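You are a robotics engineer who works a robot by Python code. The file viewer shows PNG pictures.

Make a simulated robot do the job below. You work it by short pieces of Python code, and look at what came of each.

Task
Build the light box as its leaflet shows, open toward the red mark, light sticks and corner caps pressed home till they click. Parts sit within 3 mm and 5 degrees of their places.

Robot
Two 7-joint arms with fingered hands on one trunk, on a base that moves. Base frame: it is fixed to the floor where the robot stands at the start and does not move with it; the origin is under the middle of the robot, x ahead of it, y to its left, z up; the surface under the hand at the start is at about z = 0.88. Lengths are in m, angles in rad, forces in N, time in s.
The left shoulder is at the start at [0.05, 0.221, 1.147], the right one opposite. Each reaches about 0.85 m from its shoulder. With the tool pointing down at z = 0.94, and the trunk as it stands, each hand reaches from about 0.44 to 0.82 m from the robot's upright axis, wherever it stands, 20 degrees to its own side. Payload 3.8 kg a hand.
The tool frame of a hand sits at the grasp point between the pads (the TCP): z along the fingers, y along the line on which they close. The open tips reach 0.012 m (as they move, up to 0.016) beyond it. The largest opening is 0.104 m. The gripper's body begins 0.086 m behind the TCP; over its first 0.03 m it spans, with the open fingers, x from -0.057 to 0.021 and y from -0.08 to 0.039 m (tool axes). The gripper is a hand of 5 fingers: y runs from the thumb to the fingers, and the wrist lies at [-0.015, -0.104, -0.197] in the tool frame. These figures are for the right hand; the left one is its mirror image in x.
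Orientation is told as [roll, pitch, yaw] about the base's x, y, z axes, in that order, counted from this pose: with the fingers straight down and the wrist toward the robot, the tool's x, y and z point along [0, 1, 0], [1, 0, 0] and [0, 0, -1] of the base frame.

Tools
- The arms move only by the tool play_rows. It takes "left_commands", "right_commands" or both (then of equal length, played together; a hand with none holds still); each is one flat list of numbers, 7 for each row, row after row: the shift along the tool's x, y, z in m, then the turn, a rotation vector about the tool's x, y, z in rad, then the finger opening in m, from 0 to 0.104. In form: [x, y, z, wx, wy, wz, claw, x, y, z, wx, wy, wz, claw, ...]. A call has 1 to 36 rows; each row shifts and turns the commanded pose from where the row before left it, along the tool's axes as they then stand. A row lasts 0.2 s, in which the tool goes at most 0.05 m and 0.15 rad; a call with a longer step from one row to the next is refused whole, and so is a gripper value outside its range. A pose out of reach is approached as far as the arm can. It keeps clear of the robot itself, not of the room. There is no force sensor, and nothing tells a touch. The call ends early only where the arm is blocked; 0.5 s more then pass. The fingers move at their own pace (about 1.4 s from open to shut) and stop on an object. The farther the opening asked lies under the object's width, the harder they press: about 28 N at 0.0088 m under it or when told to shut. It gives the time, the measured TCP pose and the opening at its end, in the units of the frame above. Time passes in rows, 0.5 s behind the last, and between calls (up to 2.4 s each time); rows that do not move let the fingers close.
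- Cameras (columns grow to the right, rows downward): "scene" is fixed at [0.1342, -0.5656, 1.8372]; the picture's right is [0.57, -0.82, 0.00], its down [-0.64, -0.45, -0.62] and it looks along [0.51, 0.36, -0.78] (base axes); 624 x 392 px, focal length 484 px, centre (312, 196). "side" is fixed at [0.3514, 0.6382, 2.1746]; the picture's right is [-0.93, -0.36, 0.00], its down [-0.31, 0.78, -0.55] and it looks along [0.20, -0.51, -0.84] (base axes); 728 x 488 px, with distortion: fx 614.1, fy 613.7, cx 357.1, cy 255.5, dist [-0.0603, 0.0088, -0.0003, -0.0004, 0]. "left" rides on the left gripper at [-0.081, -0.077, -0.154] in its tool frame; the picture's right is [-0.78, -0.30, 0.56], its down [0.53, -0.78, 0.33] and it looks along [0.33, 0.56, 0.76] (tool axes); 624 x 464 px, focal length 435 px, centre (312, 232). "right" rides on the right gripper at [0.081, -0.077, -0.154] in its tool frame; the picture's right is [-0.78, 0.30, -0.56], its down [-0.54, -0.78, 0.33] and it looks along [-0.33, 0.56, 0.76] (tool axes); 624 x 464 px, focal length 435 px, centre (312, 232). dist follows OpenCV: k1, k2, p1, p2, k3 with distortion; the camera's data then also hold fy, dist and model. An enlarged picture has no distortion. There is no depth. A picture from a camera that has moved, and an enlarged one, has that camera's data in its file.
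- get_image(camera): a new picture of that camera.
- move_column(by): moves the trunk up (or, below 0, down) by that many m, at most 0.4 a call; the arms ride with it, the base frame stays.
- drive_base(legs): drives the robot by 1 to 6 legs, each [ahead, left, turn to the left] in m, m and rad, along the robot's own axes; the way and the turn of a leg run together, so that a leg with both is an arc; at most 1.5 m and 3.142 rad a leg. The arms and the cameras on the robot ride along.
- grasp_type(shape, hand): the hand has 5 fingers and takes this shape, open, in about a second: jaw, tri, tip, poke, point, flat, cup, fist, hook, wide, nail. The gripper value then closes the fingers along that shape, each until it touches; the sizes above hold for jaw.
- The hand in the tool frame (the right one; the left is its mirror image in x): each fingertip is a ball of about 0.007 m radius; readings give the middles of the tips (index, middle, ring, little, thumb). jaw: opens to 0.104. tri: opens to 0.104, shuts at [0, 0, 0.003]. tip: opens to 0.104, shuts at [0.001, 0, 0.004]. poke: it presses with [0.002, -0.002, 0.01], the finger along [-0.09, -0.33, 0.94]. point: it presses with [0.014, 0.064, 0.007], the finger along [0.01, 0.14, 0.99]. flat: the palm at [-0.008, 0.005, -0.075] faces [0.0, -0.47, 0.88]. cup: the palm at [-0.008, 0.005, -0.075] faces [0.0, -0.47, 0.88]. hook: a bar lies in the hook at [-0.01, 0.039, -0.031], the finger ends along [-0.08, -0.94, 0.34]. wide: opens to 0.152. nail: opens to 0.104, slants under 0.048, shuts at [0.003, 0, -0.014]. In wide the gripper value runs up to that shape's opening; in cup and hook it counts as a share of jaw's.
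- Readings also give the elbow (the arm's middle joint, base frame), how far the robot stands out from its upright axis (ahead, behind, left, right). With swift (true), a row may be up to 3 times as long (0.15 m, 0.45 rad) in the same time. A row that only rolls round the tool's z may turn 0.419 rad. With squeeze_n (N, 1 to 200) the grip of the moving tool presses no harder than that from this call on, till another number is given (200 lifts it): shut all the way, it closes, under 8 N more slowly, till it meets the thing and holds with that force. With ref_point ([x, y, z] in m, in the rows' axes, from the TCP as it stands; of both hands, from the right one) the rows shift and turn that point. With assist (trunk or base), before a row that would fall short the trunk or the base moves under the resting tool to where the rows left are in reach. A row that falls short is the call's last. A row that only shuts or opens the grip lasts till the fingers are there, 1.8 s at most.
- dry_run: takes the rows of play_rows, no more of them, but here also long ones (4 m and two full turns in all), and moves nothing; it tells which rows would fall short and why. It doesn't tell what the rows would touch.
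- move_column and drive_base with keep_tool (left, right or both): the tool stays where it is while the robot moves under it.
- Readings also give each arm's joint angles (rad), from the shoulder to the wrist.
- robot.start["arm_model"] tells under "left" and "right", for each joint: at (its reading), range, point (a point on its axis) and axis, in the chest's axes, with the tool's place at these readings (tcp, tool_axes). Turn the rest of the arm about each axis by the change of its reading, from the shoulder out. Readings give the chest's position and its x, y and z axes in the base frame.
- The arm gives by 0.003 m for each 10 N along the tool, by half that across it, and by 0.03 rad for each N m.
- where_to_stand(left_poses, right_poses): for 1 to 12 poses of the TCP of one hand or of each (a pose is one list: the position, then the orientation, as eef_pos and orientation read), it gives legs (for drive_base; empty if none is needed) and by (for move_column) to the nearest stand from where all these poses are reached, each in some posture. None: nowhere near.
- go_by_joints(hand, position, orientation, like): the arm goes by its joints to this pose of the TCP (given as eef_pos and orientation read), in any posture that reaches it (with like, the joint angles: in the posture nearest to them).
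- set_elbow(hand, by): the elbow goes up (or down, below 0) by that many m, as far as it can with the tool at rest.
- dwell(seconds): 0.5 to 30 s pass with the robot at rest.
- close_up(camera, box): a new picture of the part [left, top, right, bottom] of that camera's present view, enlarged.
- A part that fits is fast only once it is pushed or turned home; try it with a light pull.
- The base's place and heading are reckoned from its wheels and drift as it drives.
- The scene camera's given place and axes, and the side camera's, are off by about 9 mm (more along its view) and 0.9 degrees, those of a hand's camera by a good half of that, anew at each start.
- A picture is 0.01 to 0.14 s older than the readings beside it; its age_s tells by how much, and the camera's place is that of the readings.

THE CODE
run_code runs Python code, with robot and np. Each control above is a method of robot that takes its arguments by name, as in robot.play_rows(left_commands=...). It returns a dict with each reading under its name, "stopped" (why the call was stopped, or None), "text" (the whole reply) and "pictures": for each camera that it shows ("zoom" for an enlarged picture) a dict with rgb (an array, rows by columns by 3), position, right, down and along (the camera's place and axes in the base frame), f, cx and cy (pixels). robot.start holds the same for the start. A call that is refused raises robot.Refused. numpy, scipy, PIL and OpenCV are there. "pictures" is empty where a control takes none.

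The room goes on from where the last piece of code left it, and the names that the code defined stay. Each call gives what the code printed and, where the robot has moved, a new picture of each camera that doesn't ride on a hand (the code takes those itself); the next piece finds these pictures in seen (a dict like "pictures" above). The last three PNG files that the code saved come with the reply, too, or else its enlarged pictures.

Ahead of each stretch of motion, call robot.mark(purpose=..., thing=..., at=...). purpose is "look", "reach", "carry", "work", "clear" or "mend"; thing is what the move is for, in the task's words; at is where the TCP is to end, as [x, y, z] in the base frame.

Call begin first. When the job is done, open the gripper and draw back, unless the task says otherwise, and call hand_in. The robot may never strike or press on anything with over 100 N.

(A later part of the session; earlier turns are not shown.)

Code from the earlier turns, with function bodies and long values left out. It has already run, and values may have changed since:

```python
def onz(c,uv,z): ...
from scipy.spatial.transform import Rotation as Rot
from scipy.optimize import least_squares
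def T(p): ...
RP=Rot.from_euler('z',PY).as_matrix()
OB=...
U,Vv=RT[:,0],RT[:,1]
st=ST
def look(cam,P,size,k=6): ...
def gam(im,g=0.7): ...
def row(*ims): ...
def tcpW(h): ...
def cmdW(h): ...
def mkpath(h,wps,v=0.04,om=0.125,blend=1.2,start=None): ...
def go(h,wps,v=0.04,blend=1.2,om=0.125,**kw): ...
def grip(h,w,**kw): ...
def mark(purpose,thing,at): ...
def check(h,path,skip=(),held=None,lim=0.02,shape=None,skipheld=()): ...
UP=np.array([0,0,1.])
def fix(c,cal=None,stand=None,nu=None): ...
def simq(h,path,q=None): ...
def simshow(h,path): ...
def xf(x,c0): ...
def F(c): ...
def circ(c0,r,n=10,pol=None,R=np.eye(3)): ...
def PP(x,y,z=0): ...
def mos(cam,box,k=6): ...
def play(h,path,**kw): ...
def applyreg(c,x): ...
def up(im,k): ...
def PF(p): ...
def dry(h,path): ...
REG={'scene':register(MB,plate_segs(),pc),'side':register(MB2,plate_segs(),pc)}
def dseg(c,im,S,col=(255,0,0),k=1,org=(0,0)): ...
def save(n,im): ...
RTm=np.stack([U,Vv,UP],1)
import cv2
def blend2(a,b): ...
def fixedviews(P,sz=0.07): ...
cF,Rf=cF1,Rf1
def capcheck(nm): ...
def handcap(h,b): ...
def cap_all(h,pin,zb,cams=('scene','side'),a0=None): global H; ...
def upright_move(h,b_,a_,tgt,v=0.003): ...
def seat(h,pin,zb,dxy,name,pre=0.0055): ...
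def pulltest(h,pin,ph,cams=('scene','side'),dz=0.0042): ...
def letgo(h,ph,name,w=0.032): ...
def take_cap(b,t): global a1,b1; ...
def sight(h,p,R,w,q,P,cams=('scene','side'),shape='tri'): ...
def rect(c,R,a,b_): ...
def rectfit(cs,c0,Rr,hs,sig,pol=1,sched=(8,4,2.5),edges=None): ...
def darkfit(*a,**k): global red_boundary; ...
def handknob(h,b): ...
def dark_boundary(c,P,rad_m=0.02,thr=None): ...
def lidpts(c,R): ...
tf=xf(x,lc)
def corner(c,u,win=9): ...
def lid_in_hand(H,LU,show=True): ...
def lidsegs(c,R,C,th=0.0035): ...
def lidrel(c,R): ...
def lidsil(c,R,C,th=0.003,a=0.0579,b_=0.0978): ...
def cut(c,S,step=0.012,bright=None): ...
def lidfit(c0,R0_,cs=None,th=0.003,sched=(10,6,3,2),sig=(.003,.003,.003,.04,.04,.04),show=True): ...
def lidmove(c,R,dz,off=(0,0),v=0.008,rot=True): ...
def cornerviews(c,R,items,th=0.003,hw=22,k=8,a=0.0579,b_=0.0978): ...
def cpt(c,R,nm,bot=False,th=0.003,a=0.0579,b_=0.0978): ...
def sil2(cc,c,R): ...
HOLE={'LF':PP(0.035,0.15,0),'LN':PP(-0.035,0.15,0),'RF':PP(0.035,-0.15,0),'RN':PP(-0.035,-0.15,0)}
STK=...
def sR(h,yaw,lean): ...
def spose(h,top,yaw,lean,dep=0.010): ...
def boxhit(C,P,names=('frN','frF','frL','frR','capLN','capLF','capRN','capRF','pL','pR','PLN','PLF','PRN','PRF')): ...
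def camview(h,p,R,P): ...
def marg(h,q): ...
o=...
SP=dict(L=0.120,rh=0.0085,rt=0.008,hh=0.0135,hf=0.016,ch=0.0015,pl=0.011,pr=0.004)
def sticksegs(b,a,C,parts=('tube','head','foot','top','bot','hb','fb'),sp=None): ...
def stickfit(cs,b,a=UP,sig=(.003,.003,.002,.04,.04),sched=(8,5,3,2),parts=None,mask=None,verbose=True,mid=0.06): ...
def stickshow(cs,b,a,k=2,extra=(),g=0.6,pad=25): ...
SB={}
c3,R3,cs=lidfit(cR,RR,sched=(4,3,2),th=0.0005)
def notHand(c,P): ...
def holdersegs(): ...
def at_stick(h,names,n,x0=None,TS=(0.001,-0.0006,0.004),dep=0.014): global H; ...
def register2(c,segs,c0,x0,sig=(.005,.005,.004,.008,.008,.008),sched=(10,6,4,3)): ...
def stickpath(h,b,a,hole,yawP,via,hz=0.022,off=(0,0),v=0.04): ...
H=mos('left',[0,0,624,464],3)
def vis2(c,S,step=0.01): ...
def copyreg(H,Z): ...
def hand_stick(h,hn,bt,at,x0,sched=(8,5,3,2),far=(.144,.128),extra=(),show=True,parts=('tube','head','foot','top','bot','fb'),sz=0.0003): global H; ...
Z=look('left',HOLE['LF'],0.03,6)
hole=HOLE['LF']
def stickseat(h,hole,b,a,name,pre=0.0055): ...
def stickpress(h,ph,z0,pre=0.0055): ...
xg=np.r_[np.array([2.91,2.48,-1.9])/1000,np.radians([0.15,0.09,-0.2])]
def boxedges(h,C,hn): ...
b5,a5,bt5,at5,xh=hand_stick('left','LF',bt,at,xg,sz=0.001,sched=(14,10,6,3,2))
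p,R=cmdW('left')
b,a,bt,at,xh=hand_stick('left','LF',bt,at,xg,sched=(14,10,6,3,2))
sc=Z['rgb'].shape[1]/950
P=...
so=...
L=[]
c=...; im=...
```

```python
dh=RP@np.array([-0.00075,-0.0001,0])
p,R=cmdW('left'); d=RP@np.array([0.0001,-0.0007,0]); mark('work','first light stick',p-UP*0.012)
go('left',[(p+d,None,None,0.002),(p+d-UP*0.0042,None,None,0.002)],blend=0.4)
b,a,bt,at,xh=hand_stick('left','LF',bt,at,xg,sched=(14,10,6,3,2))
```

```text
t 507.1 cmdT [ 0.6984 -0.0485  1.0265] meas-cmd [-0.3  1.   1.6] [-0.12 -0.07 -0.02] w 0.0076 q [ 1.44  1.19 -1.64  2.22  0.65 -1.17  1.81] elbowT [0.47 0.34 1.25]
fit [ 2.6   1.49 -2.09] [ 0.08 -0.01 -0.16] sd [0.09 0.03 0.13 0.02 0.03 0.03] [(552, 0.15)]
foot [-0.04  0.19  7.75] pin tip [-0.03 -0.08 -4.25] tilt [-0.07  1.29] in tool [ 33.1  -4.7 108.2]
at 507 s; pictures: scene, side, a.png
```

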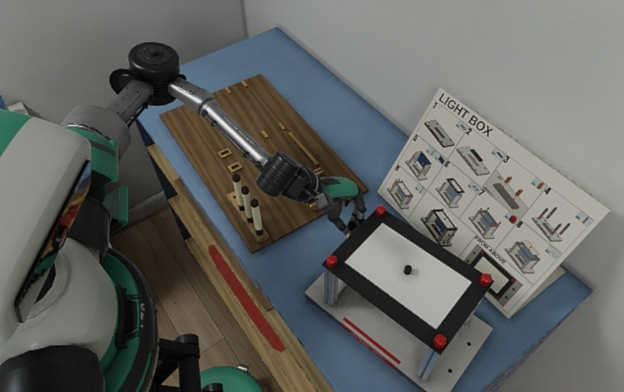

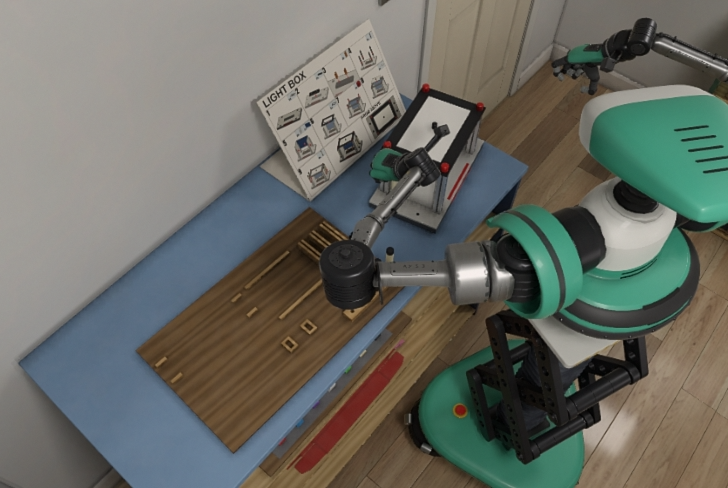

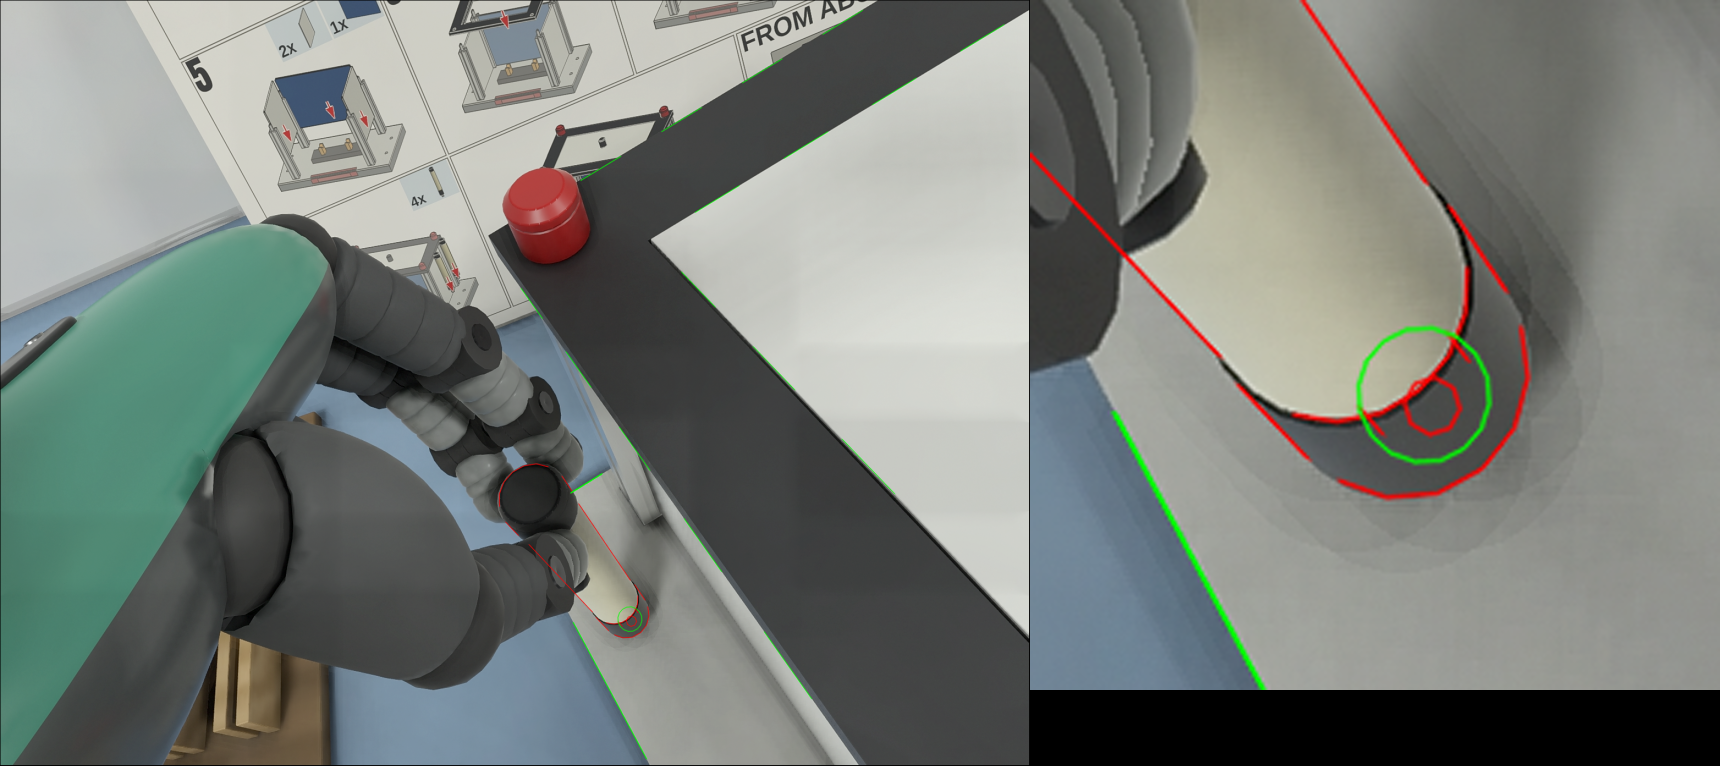

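```python
p,R=cmdW('left'); ph=p-UP*0.008+RP@np.array([0,-0.0024,0]); z0=1.3
stickpress('left',ph,z0,0.0055); print(st['left_fingertips'])
b,a,bt,at,xh=hand_stick('left','LF',bt,at,xg,sched=(14,10,6,3,2),sz=0.001)
c=look('scene',b+UP*0.09,0.1); applyreg(c,REG['scene']); save('b.png',stickshow([c],hole,UP,k=3))
```

```text
t 508.8 cmdT [ 0.6991 -0.0508  1.013 ] meas-cmd [1.1 0.1 5.9] [-0.47 -0.61 -0.03] w 0.0079 q [ 1.42  1.17 -1.65  2.2   0.61 -1.15  1.84] elbowT [0.47 0.33 1.25]
load mm 4.6
[[-0.0084, 0.0112, 0.0045], [0.0099, 0.0075, 0.0037], [0.025, -0.0044, -0.066], [0.0365, -0.0065, -0.0709], [-0.0002, -0.0151, 0.0033]]
fit [ 3.95  2.55 -1.23] [ 0.25  0.12 -0.2 ] sd [0.09 0.03 0.12 0.02 0.03 0.03] [(505, 0.16)]
foot [ 0.11  0.04 -1.74] pin tip [  0.09   0.09 -13.74] tilt [ 0.08 -0.26] in tool [ 36.9  -5.9 107.4]
at 509 s; pictures: scene, side, a.png, b.png
```

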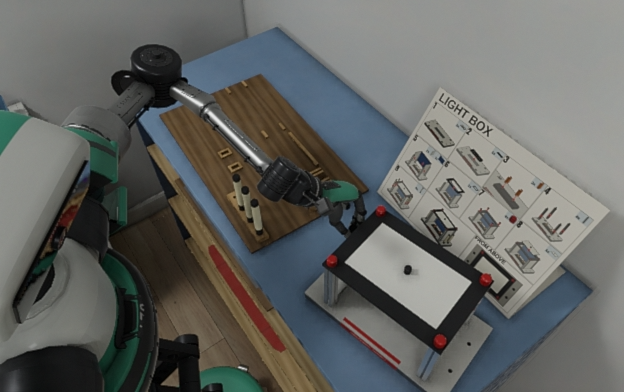

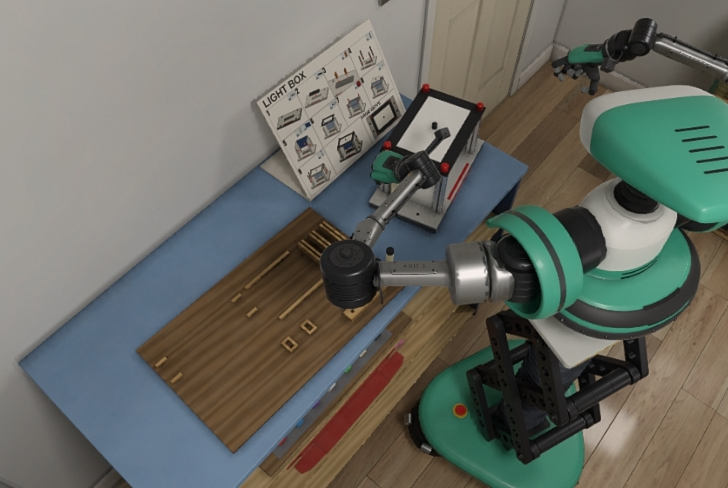

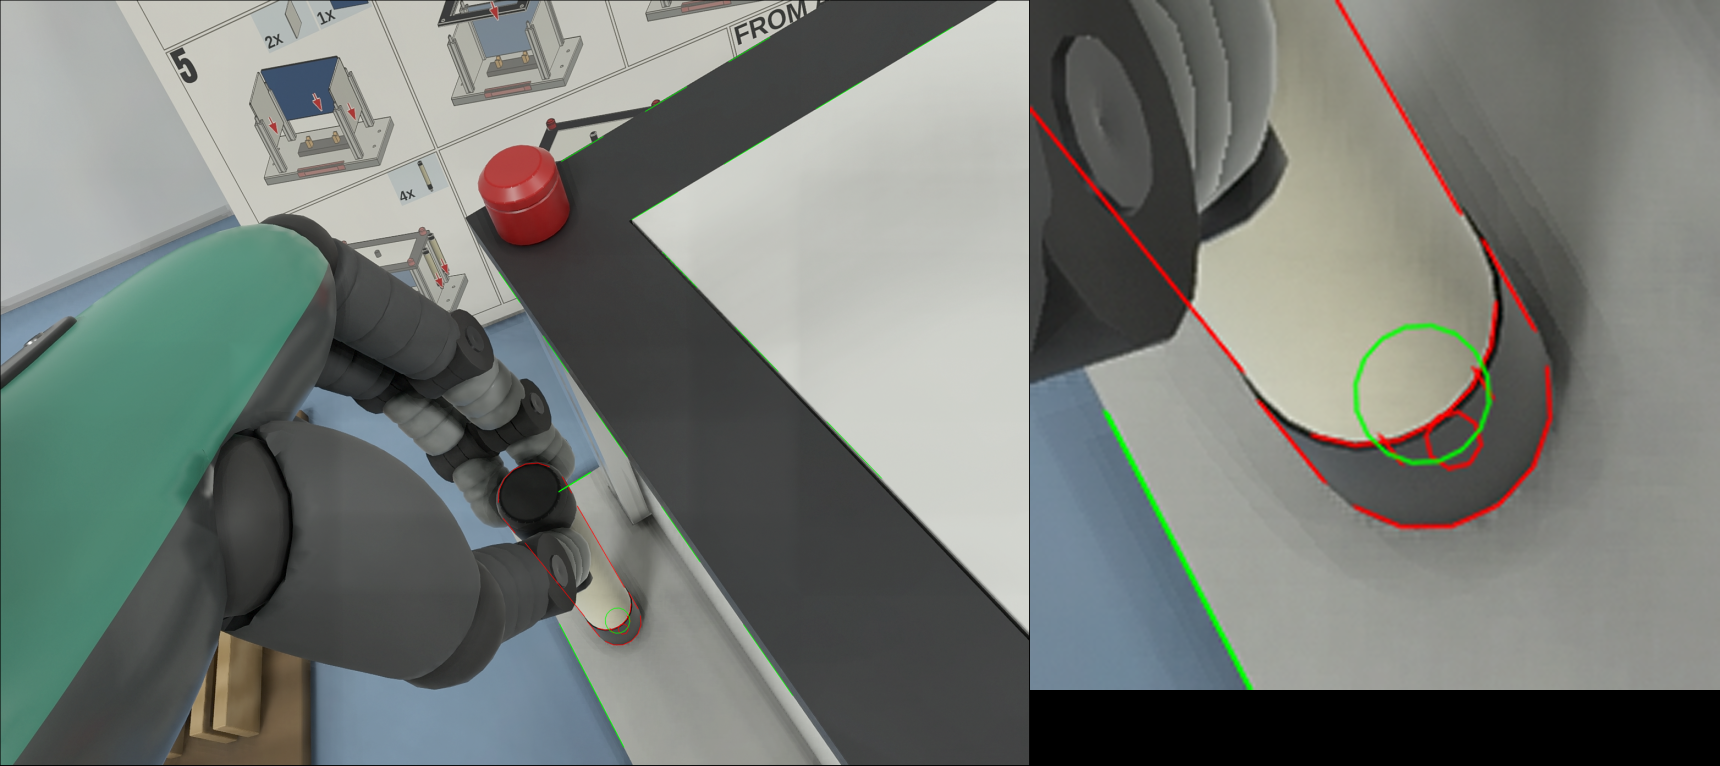

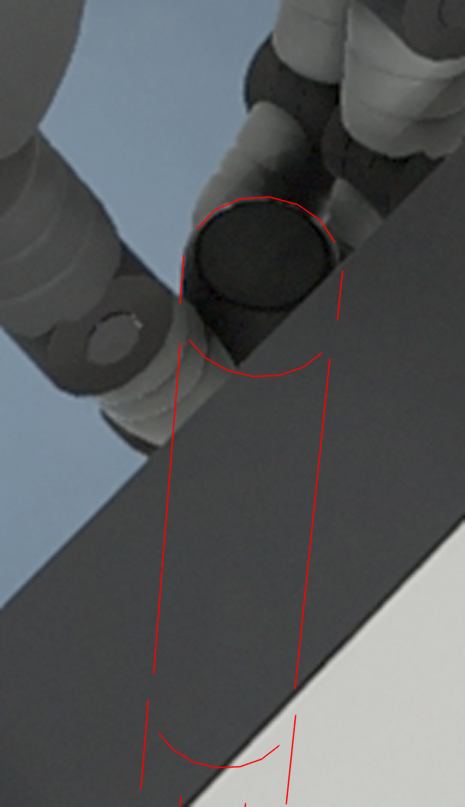

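```python
def stickpull(h,hn,ph,cams=('scene',),dz=0.0036):
    P=HOLE[hn]+UP*0.09; A=[look(c,P,0.12) for c in cams]
    go(h,[(ph+UP*dz,None,None,0.003)],blend=0.5)
    B=[look(c,P,0.12) for c in cams]; save('b.png',row(*[up(blend2(a,b_),2.2) for a,b_ in zip(A,B)]))
stickpull('left','LF',ph)
b,a,bt,at,xh=hand_stick('left','LF',bt,at,xg,sched=(14,10,6,3,2),sz=0.001)
```

```text
t 509.9 cmdT [ 0.6991 -0.0508  1.0221] meas-cmd [ 0.8  0.2 -1.8] [-0.04 -0.21  0.03] w 0.0069 q [ 1.42  1.17 -1.64  2.21  0.63 -1.17  1.83] elbowT [0.47 0.33 1.25]
fit [3.11 1.92 0.7 ] [ 0.06 -0.45 -0.2 ] sd [0.17 0.04 0.14 0.03 0.18 0.04] [(421, 0.1)]
foot [ 0.16 -0.02 -1.73] pin tip [  0.04  -0.11 -13.73] tilt [0.54 0.43] in tool [ 36.1  -5.1 108.5]
at 510 s; pictures: scene, side, b.png, a.png
```

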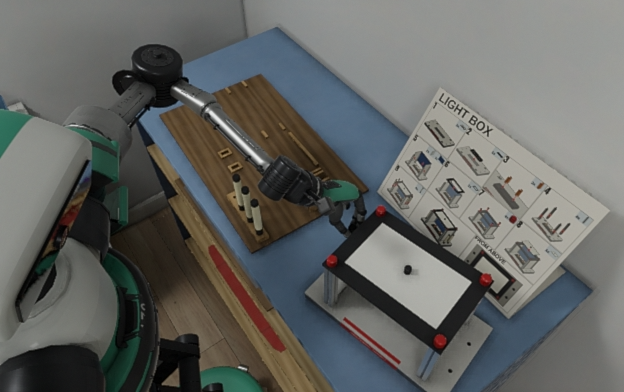

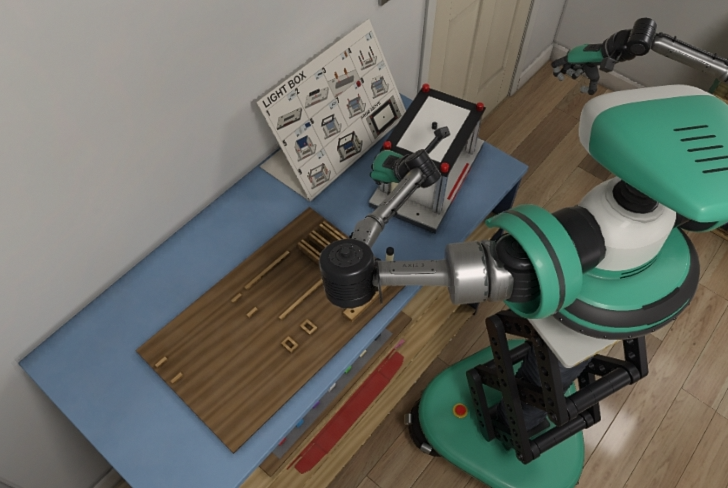

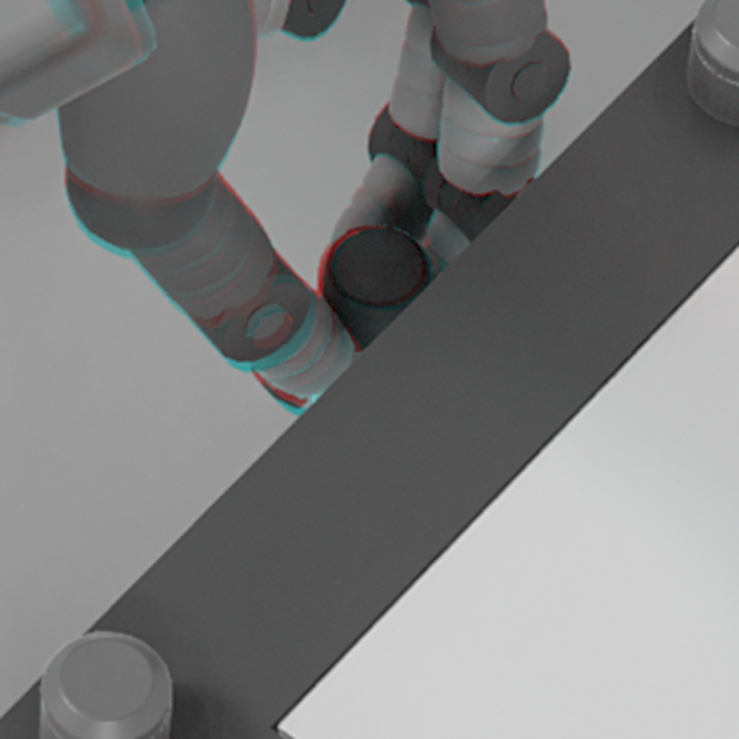

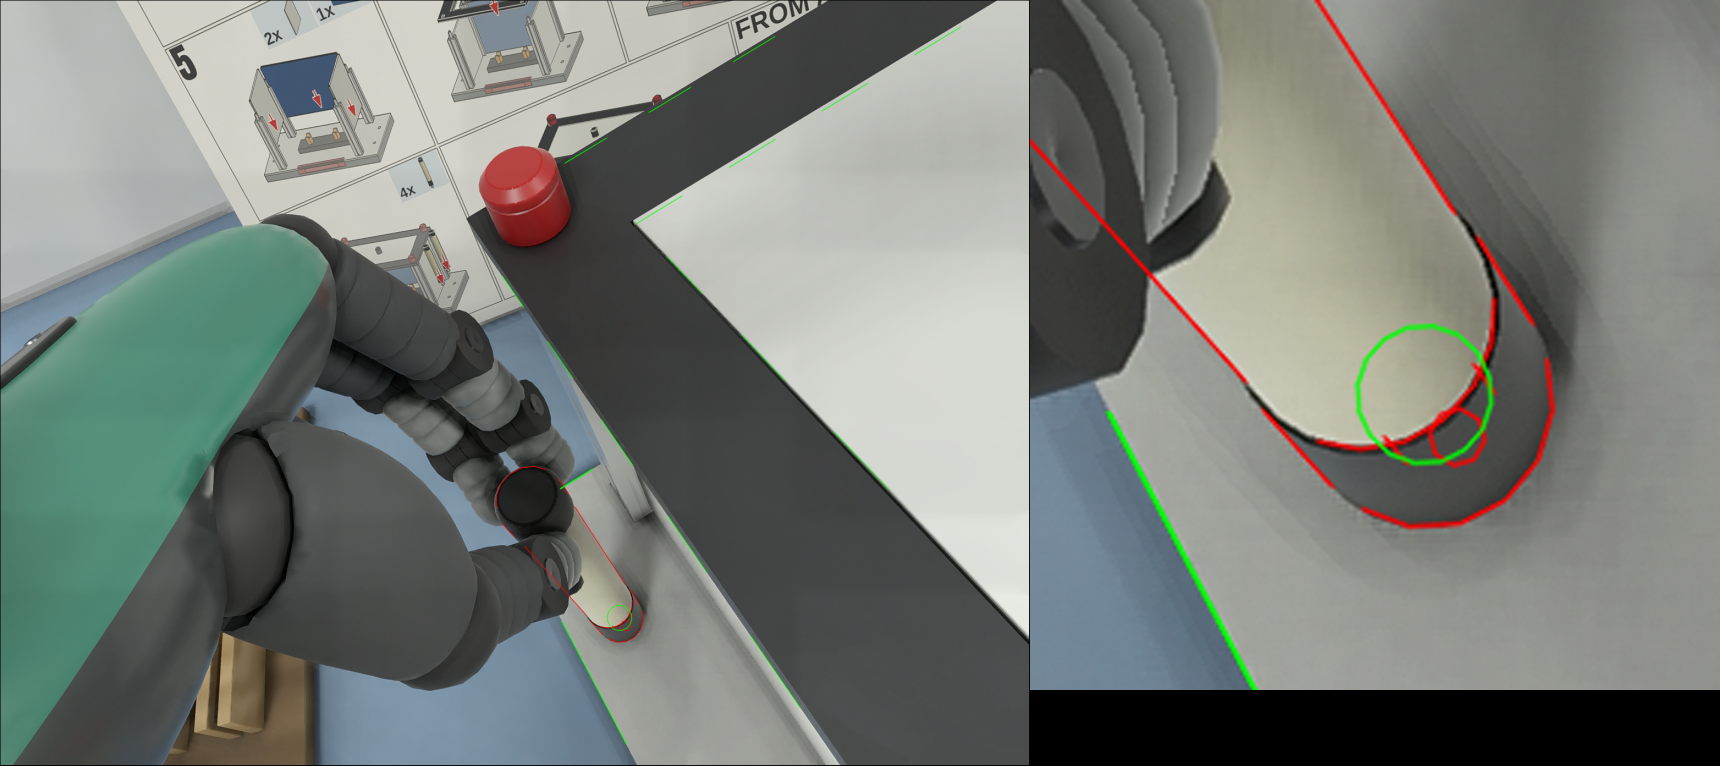

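```python
def stickOB(hn): OB['st'+hn]=(HOLE[hn]+UP*0.06,RP,np.array([0.009,0.009,0.06]))
stickOB('LF')
g,Rg=spose('left',STK['s2'],-35,20,0.014); g=g+RTm@np.array([0.0038,0.0028,0.0008])
R_=cmdW('left')[1]; p0=ph-UP*0.0003; out=RP[:,1]
pa=mkpath('left',[(p0+UP*0.028+out*0.004,None,None,0.012),(p0+UP*0.06+out*0.05,None,None,0.03),(g+UP*0.06+U*0.02-Vv*0.03,Rg,None),(g+UP*0.045,Rg,None,0.03),(g+UP*0.026,Rg,None,0.015)],v=0.045,start=(p0,R_,0.032))
check('left',[(p0,R_,0.032)]+pa); simshow('left',pa)
go('left',[(p0,None,None,0.003)],blend=0.4); mark('clear','first light stick',p0+UP*0.06+out*0.05); grip('left',0.032)
mark('reach','second light stick',g); play('left',pa)
d,x=at_stick('left',['s2','s3','s4'],'s2',x0=np.r_[RTm@np.array([0.005,0.001,0]),0,0,0])
c=look('side',HOLE['LF']+UP*0.06,0.2); applyreg(c,REG['side']); b_,a_=stickfit([c],HOLE['LF'],UP,sig=(.0002,.0002,.003,.02,.02),sched=(4,3,2)); print(RP.T@(b_-HOLE['LF'])*1000,np.degrees(RP.T@a_)[:2]); save('b.png',stickshow([c],b_,a_,k=3))
```

```text
17 rows; near: {'stLF': (4.4, 0), 'PLF': (11.7, 0), 'frL': (13.3, 3), 'frF': (13.4, 3), 'pL': (18.1, 0), 'capLF': (18.4, 3), 's2': (9.7, 16), 's3': (19.5, 16)}
sim: err 0.0002 arm near {} end q [ 1.56  2.22 -1.73  2.24  2.03 -0.88 -0.37] margins [1.41 0.34 0.84 0.1  0.82 0.81 1.17] elbow end [0.218 0.422 1.28 ]
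t 510.6 cmdT [ 0.6991 -0.0508  1.0182] meas-cmd [ 0.2 -1.3  2.3] [-0.23 -0.36  0.03] w 0.0069 q [ 1.42  1.17 -1.64  2.21  0.62 -1.16  1.83] elbowT [0.47 0.33 1.25]
t 512.3 cmdT [ 0.6991 -0.0508  1.0182] meas-cmd [ 0.4 -1.1  1.2] [-0.25 -0.34  0.09] w 0.0314 q [ 1.42  1.17 -1.64  2.21  0.62 -1.16  1.83] elbowT [0.47 0.34 1.25]
t 515.8 cmdT [0.5686 0.2066 1.0417] meas-cmd [ 0.7  1.5 -0.3] [-0.36 -0.34  0.46] w 0.0315 q [ 1.64  2.24 -1.78  2.23  1.99 -0.91 -0.35] elbowT [0.18 0.42 1.27]
fit [4.49 1.28 0.6 ] [ 0.2  -0.11 -0.31] sd [0.14 0.16 0.28 0.07 0.07 0.09] [(257, 0.41)]
grip point in tool frame [ 8.5 -0.6 28.7] to do [ -0.6  -1.2 -25.8]
fit [-0.11 -0.04  0.  ] [-0.01  0.01  0.  ] sd [0.09 0.19 0.31 0.17 0.14 0.01] [(106, 0.24)]
[ 0.0658 -0.3468  0.9428] [-0.6688  0.0682]
at 516 s; pictures: scene, side, a.png, b.png
```

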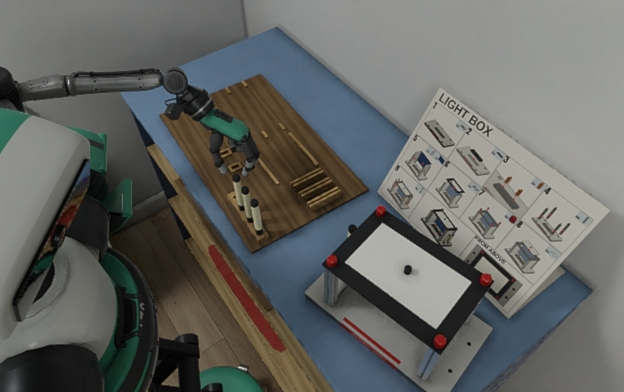

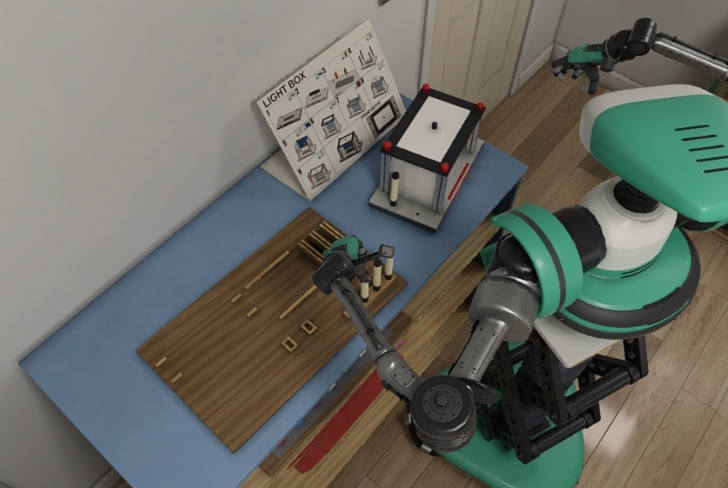

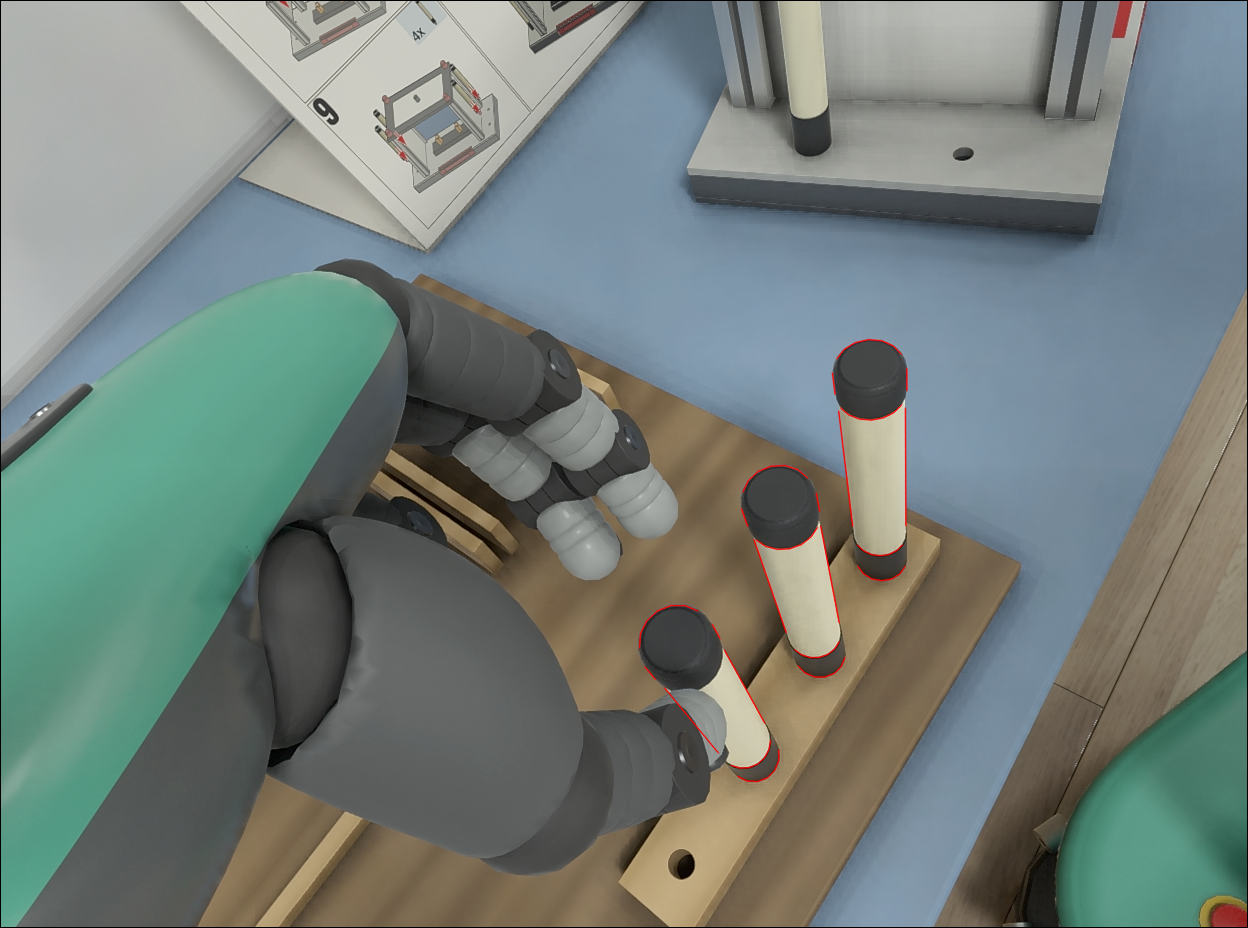

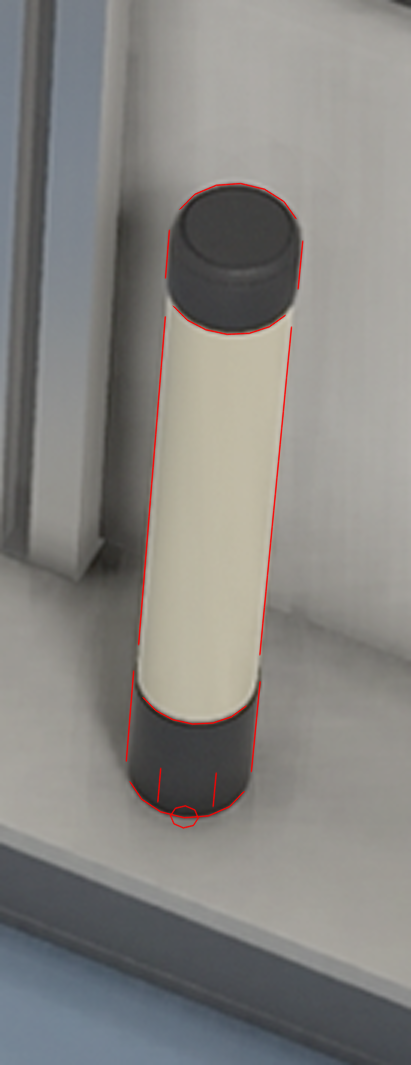

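```python
Z=look('left',HOLE['LF']+UP*0.005+RTm@np.array([0.005,0.001,0]),0.06,6); zi=up(gam(Z['rgb'],0.6),2)
p,R=cmdW('left'); g=p+d+RTm@np.array([-0.0005,0,0])
go('left',[(g+UP*0.014,None,None,0.007),(g,None,None,0.006)],blend=0.6)
d,x=at_stick('left',['s2','s3','s4'],'s2',x0=x)
if np.linalg.norm(d)<0.002:
    grip('left',0.0005,squeeze_n=16); print(st['left_fingertips'])
    H=mos('left',[0,0,624,464],2); save('a.png',gam(H['rgb'],0.7))
save('b.png',zi)
```

```text
t 517.3 cmdT [0.5675 0.2054 1.0159] meas-cmd [-0.8 -0.4 -0.5] [-0.31 -0.43  0.44] w 0.0315 q [ 1.62  2.22 -1.86  2.22  1.96 -0.84 -0.39] elbowT [0.19 0.42 1.27]
fit [5.22 2.03 0.44] [ 0.23 -0.15 -0.28] sd [0.12 0.13 0.21 0.06 0.07 0.08] [(293, 0.42)]
grip point in tool frame [ 2.9 -0.6  3.4] to do [ 1.2  1.7 -0.1]
at 517 s; pictures: scene, side, a.png, b.png
```

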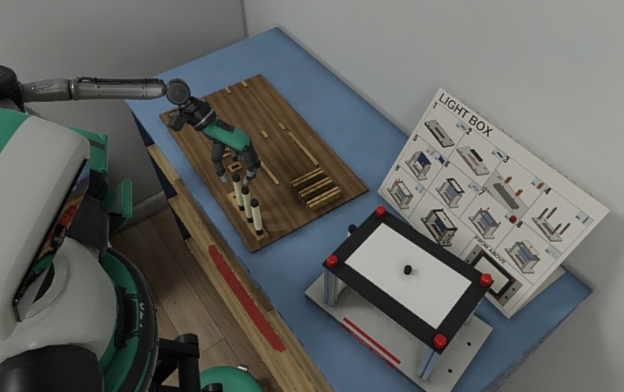

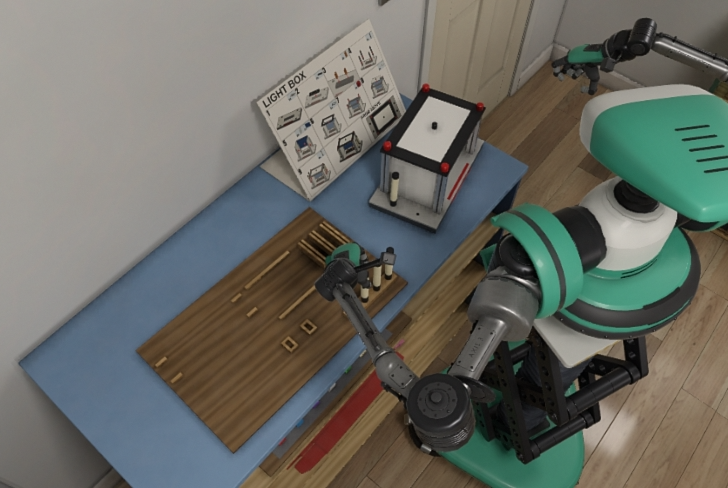

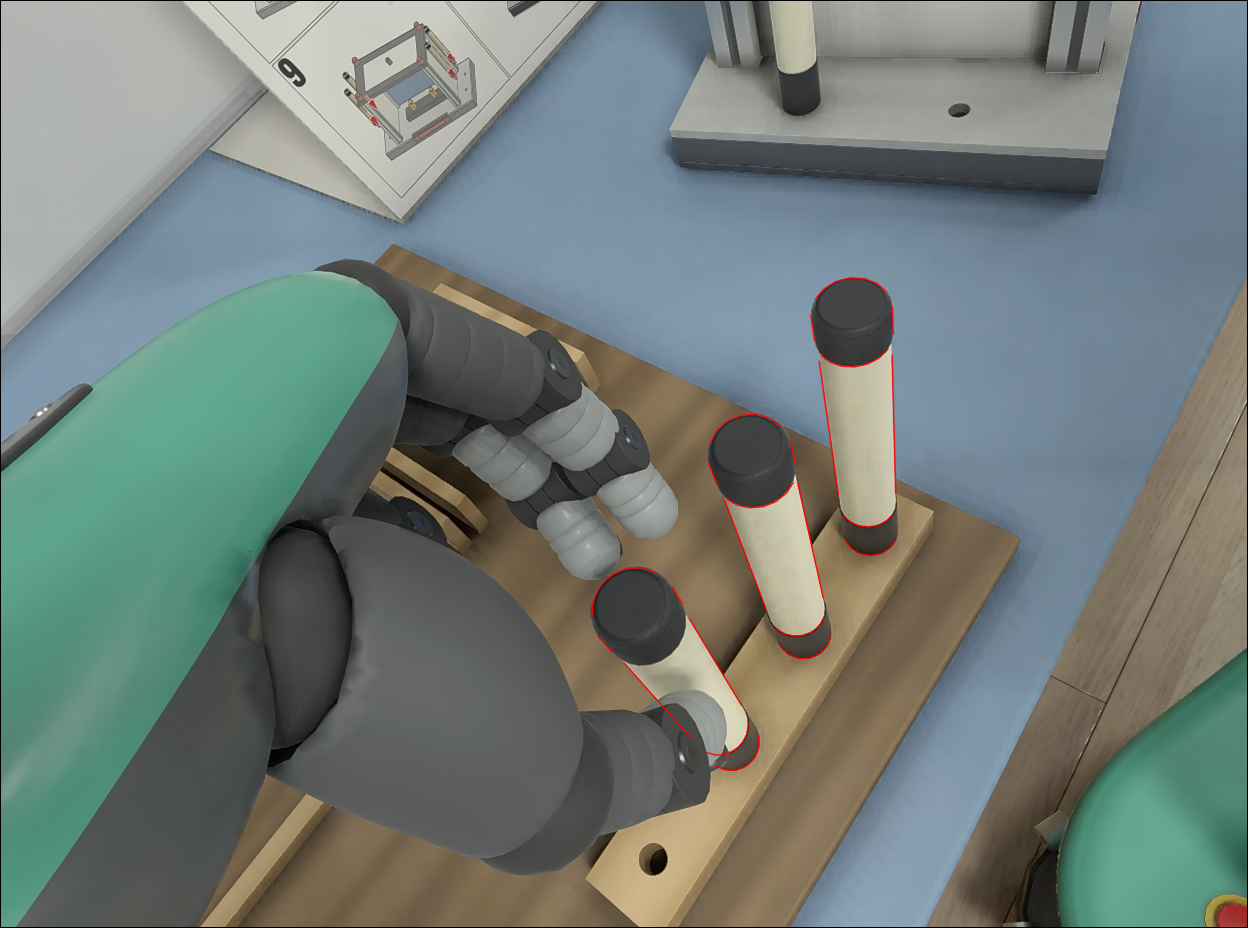

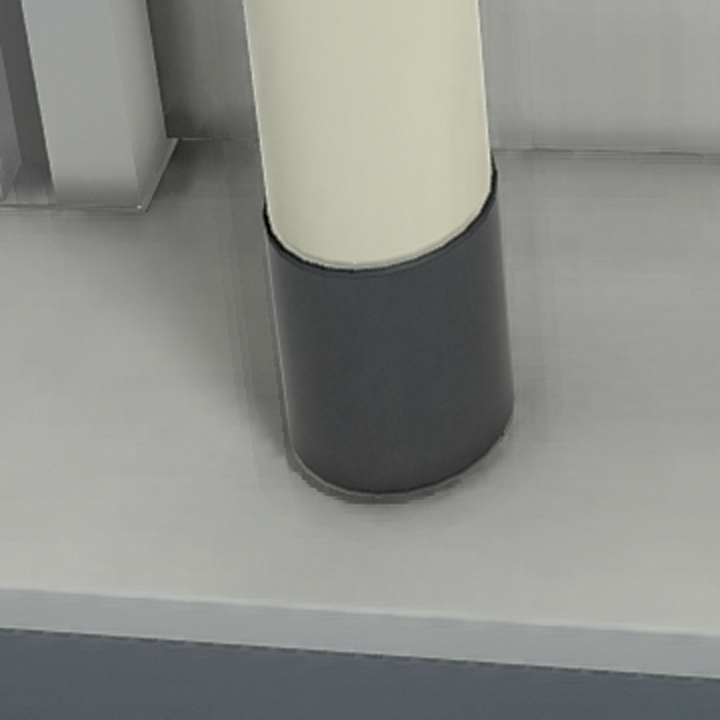

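```python
p,R=cmdW('left'); go('left',[(p+d*0.9,None,None,0.003)],blend=0.4)
d,x=at_stick('left',['s2','s3','s4'],'s2',x0=x)
assert np.linalg.norm(d)<0.002
grip('left',0.0005,squeeze_n=16); print(st['left_fingertips'])
OB.pop('s2',None); p,R=cmdW('left')
mark('carry','second light stick',HOLE['LN']+UP*0.11)
go('left',[(p+UP*0.018,None,None,0.007),(p+UP*0.042,None,None,0.014)],blend=0.7); print(st['left_fingertips'])
def lifted(h,n,others,x,b0,a0=UP,cams=(0,1),PS=PS):
    global H
    cs=fixedviews(b0+UP*0.06,0.20); H=mos(h,[0,0,624,464],3); p,R=tcpW(h); f0=fix(H)
    xr=register2(H,sum([sticksegs(*SB[k],f0['position']) for k in others],[])+holdersegs()[:0],STK[n],x) if others else None
    b,a=stickfit([H],b0,a0,sig=(.003,.003,.0005,.05,.05),sched=(18,12,6,3),parts=PS[2:],verbose=False)
    b,a=stickfit([cs[i] for i in cams]+[H],b,a,sched=(5,3,2),parts=[PS[i] for i in cams]+PS[2:]); print(T(b),T(b+a*0.12),np.degrees(RTm.T@a)[:2])
    save('a.png',row(stickshow(cs,b,a,k=2.5),stickshow([H],b,a,k=1.3)))
    M=Rot.from_rotvec(xr[3:]).as_matrix(); bt=R.T@(STK[n]+xr[:3]+M@(b-STK[n])-p); at=R.T@M@a; print('in tool',(bt*1000).round(1))
    return b,a,bt,at
b2,a2,bt,at=lifted('left','s2',['s3','s4'],x,SB['s2'][0]+UP*0.043-U*0.002)
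```

```text
t 517.9 cmdT [0.5685 0.2069 1.0158] meas-cmd [-1.1 -0.6  0.7] [-0.32 -0.43  0.39] w 0.0315 q [ 1.63  2.22 -1.86  2.22  1.97 -0.84 -0.39] elbowT [0.19 0.42 1.27]
fit [5.46 2.29 0.42] [ 0.17 -0.17 -0.34] sd [0.12 0.13 0.22 0.06 0.07 0.08] [(290, 0.43)]
grip point in tool frame [ 1.7 -0.7  4.2] to do [ 0.3  0.6 -0.4]
t 519.2 cmdT [0.5685 0.2069 1.0158] meas-cmd [-1.1 -0.7  0.7] [-0.32 -0.43  0.39] w 0.0117 q [ 1.63  2.22 -1.86  2.22  1.97 -0.84 -0.39] elbowT [0.19 0.42 1.27]
[[-0.0088, 0.0115, 0.0043], [0.0092, 0.0109, 0.0043], [0.0256, -0.0066, -0.0564], [0.0367, -0.0075, -0.0616], [0.0003, -0.015, 0.0029]]
t 520.8 cmdT [0.5685 0.2069 1.0578] meas-cmd [-1.4 -0.8  1.3] [-0.27 -0.44  0.41] w 0.01 q [ 1.63  2.25 -1.72  2.25  2.01 -0.94 -0.32] elbowT [0.19 0.42 1.27]
[[-0.0078, 0.0119, 0.0039], [0.0092, 0.0109, 0.0043], [0.0255, -0.0053, -0.0658], [0.0374, -0.0063, -0.0713], [-0.0006, -0.0128, 0.0022]]
fit [ 5.37  1.75 -0.55] [ 0.16 -0.11 -0.41] sd [0.13 0.16 0.27 0.07 0.05 0.09] [(270, 0.43)]
fit [-0. -0.  0.] [-0.  0. -0.] sd [0.05 0.04 0.12 0.05 0.06 0.01] [(100, 0.13), (68, 0.62), (124, 0.46)]
[0.5608 0.202  0.9475] [0.5643 0.2021 1.0675] [1.6942 0.0547]
in tool [ 35.7  -2.8 105.3]
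at 521 s; pictures: scene, side, a.png
```

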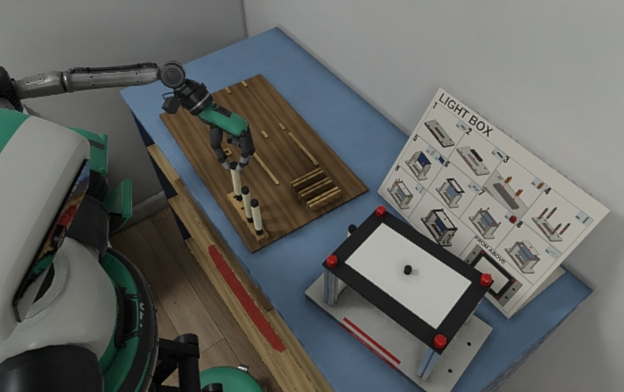

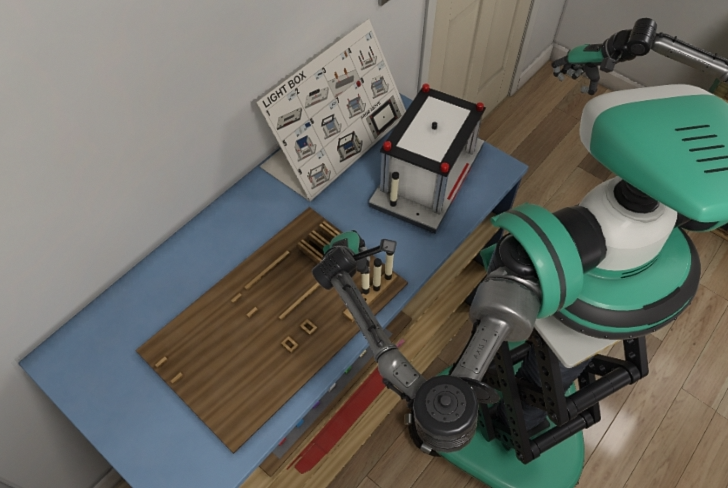

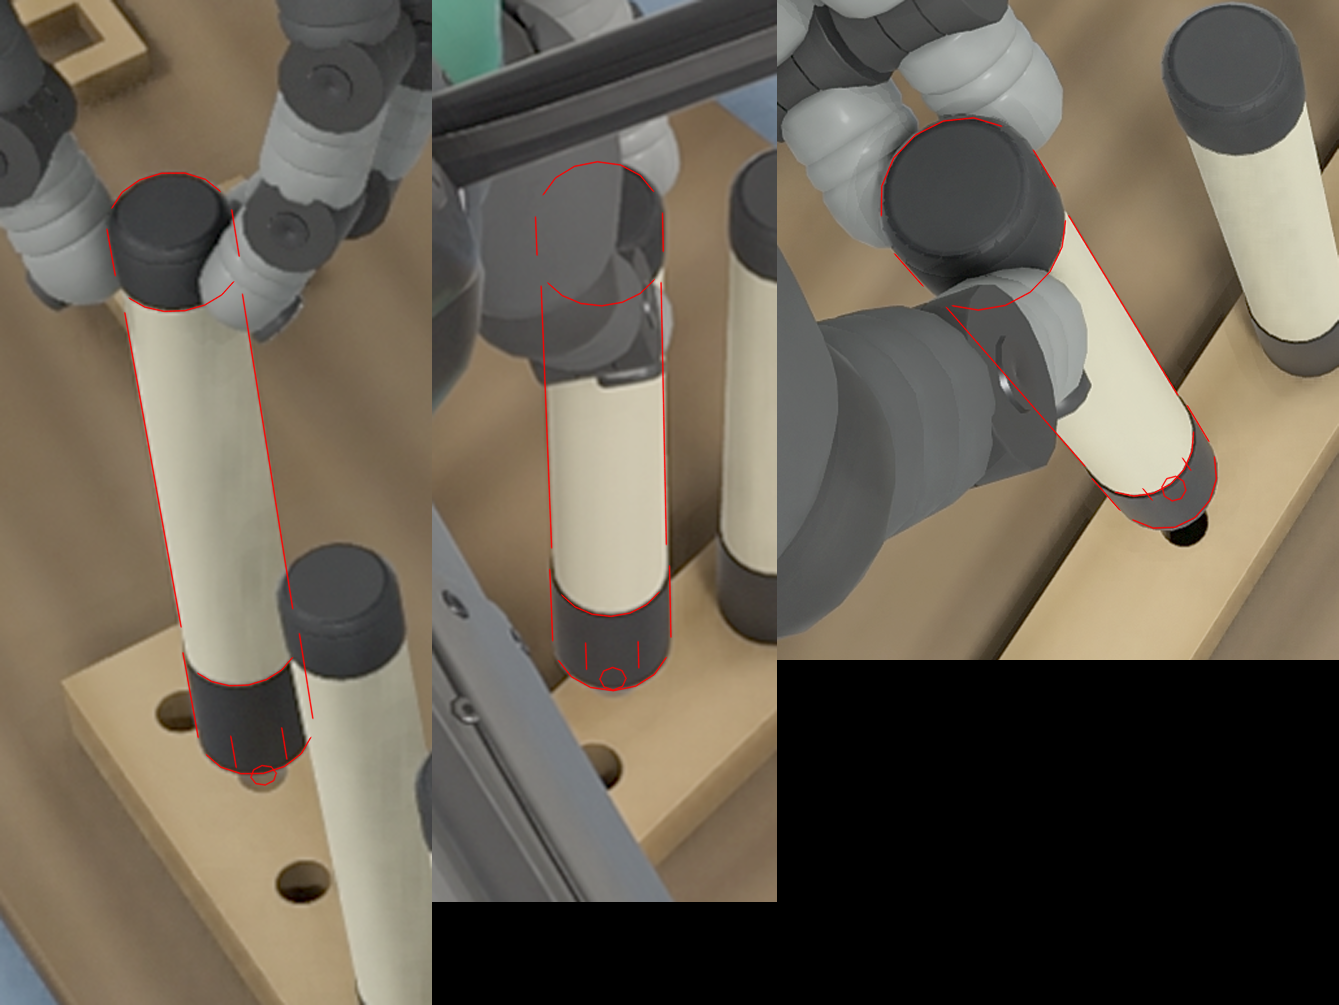

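```python
for yw in(0,6):
    pa,bl,al,held=stickpath('left',b2,a2,HOLE['LN'],yw,[([0.62,0.195,1.07],0.1),([0.635,0.07,1.068],0.6)],off=(5,0))
    check('left',pa,held=held,lim=0.03); simshow('left',pa); print(T(pa[-1][0]))
```

```text
13 rows; near: {'held-s3': (20.4, 1), 'held-plate': (9.0, 12), 'frL': (12.4, 12), 'pL': (22.1, 12), 'held-frL': (16.7, 12), 'held-frN': (25.0, 12), 'stLF': (28.0, 12), 'frN': (28.9, 12), 'held-pL': (24.0, 12)}
sim: err 0.0001 arm near {} end q [ 1.44  1.22 -1.62  2.39  0.68 -1.21  1.81] margins [1.34 0.34 0.85 0.04 0.85 0.8  1.19] elbow end [0.485 0.338 1.257]
[ 0.6364 -0.0647  1.0406]
13 rows; near: {'held-s3': (20.4, 1), 'held-plate': (9.0, 12), 'frL': (14.9, 12), 'pL': (23.4, 12), 'held-frL': (16.7, 12), 'held-frN': (25.0, 12), 'frN': (27.3, 12), 'held-pL': (24.0, 12), 'stLF': (29.7, 12)}
sim: err 0.0001 arm near {} end q [ 1.44  1.17 -1.62  2.39  0.65 -1.32  1.93] margins [1.34 0.34 0.85 0.02 0.85 0.69 1.08] elbow end [0.494 0.328 1.254]
[ 0.6357 -0.0646  1.0406]
at 521 s; pictures: none, as the robot has not moved
```

```python
pa,bl,al,held=stickpath('left',b2,a2,HOLE['LN'],2,[([0.635,0.195,1.07],0.05),([0.665,0.07,1.066],0.5)],off=(5,0))
check('left',pa,held=held,lim=0.03); simshow('left',pa)
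o=simq('left',pa); assert min(marg('left',a[0])[0] for a in o)>0.06
play('left',pa); print(st['left_fingertips'])
H=mos('left',[0,0,624,464],3); hole=HOLE['LN']; p,R=tcpW('left')
im=dseg(H,gam(H['rgb'],0.7).copy(),sticksegs(p+R@bt,R@at,fix(H)['position'])); tf=xf(xg,hole)
dseg(H,im,[(tf(s[0]),tf(s[1])) for s in circ(HOLE['LN'],0.0045,12)+boxedges('left',fix(H)['position'],'LN')+sticksegs(HOLE['LF'],UP,fix(H)['position'])],(0,255,0))
save('b.png',cv2.resize(im,None,fx=0.75,fy=0.75,interpolation=cv2.INTER_AREA))
```

```text
14 rows; near: {'held-s3': (21.6, 1), 'held-holder': (29.8, 0), 'held-plate': (9.0, 13), 'frL': (13.2, 13), 'held-frL': (16.7, 13), 'pL': (22.5, 13), 'held-frN': (25.0, 13), 'stLF': (28.5, 13), 'frN': (28.4, 13), 'held-pL': (24.0, 13)}
sim: err 0.0002 arm near {} end q [ 1.46  1.2  -1.64  2.39  0.67 -1.24  1.85] margins [1.34 0.34 0.85 0.06 0.85 0.77 1.15] elbow end [0.488 0.335 1.258]
Traceback (most recent call last):
  File "code347", line 3, in <module>
    o=simq('left',pa); assert min(marg('left',a[0])[0] for a in o)>0.06
                              ^^^^^^^^^^^^^^^^^^^^^^^^^^^^^^^^^^^^^^^^^
AssertionError
at 521 s; pictures: none, as the robot has not moved
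```

```python
print(dry('left',pa) if False else '')
play('left',pa); print(st['left_fingertips'])
H=mos('left',[0,0,624,464],3); hole=HOLE['LN']; p,R=tcpW('left')
im=dseg(H,gam(H['rgb'],0.7).copy(),sticksegs(p+R@bt,R@at,fix(H)['position'])); tf=xf(xg,hole)
dseg(H,im,[(tf(s[0]),tf(s[1])) for s in circ(HOLE['LN'],0.0045,12)+boxedges('left',fix(H)['position'],'LN')+sticksegs(HOLE['LF'],UP,fix(H)['position'])],(0,255,0))
save('b.png',cv2.resize(im,None,fx=0.75,fy=0.75,interpolation=cv2.INTER_AREA))
```

```text
t 524.0 cmdT [ 0.6361 -0.0647  1.0406] meas-cmd [0.3 0.9 1.2] [-0.18 -0.3   0.18] w 0.0092 q [ 1.52  1.21 -1.69  2.4   0.67 -1.24  1.87] elbowT [0.46 0.34 1.26]
[[-0.0094, 0.0126, 0.0041], [0.0083, 0.0104, 0.0036], [0.0255, -0.0053, -0.0658], [0.0374, -0.0063, -0.0713], [-0.0006, -0.0128, 0.0022]]
at 524 s; pictures: scene, side, b.png
```

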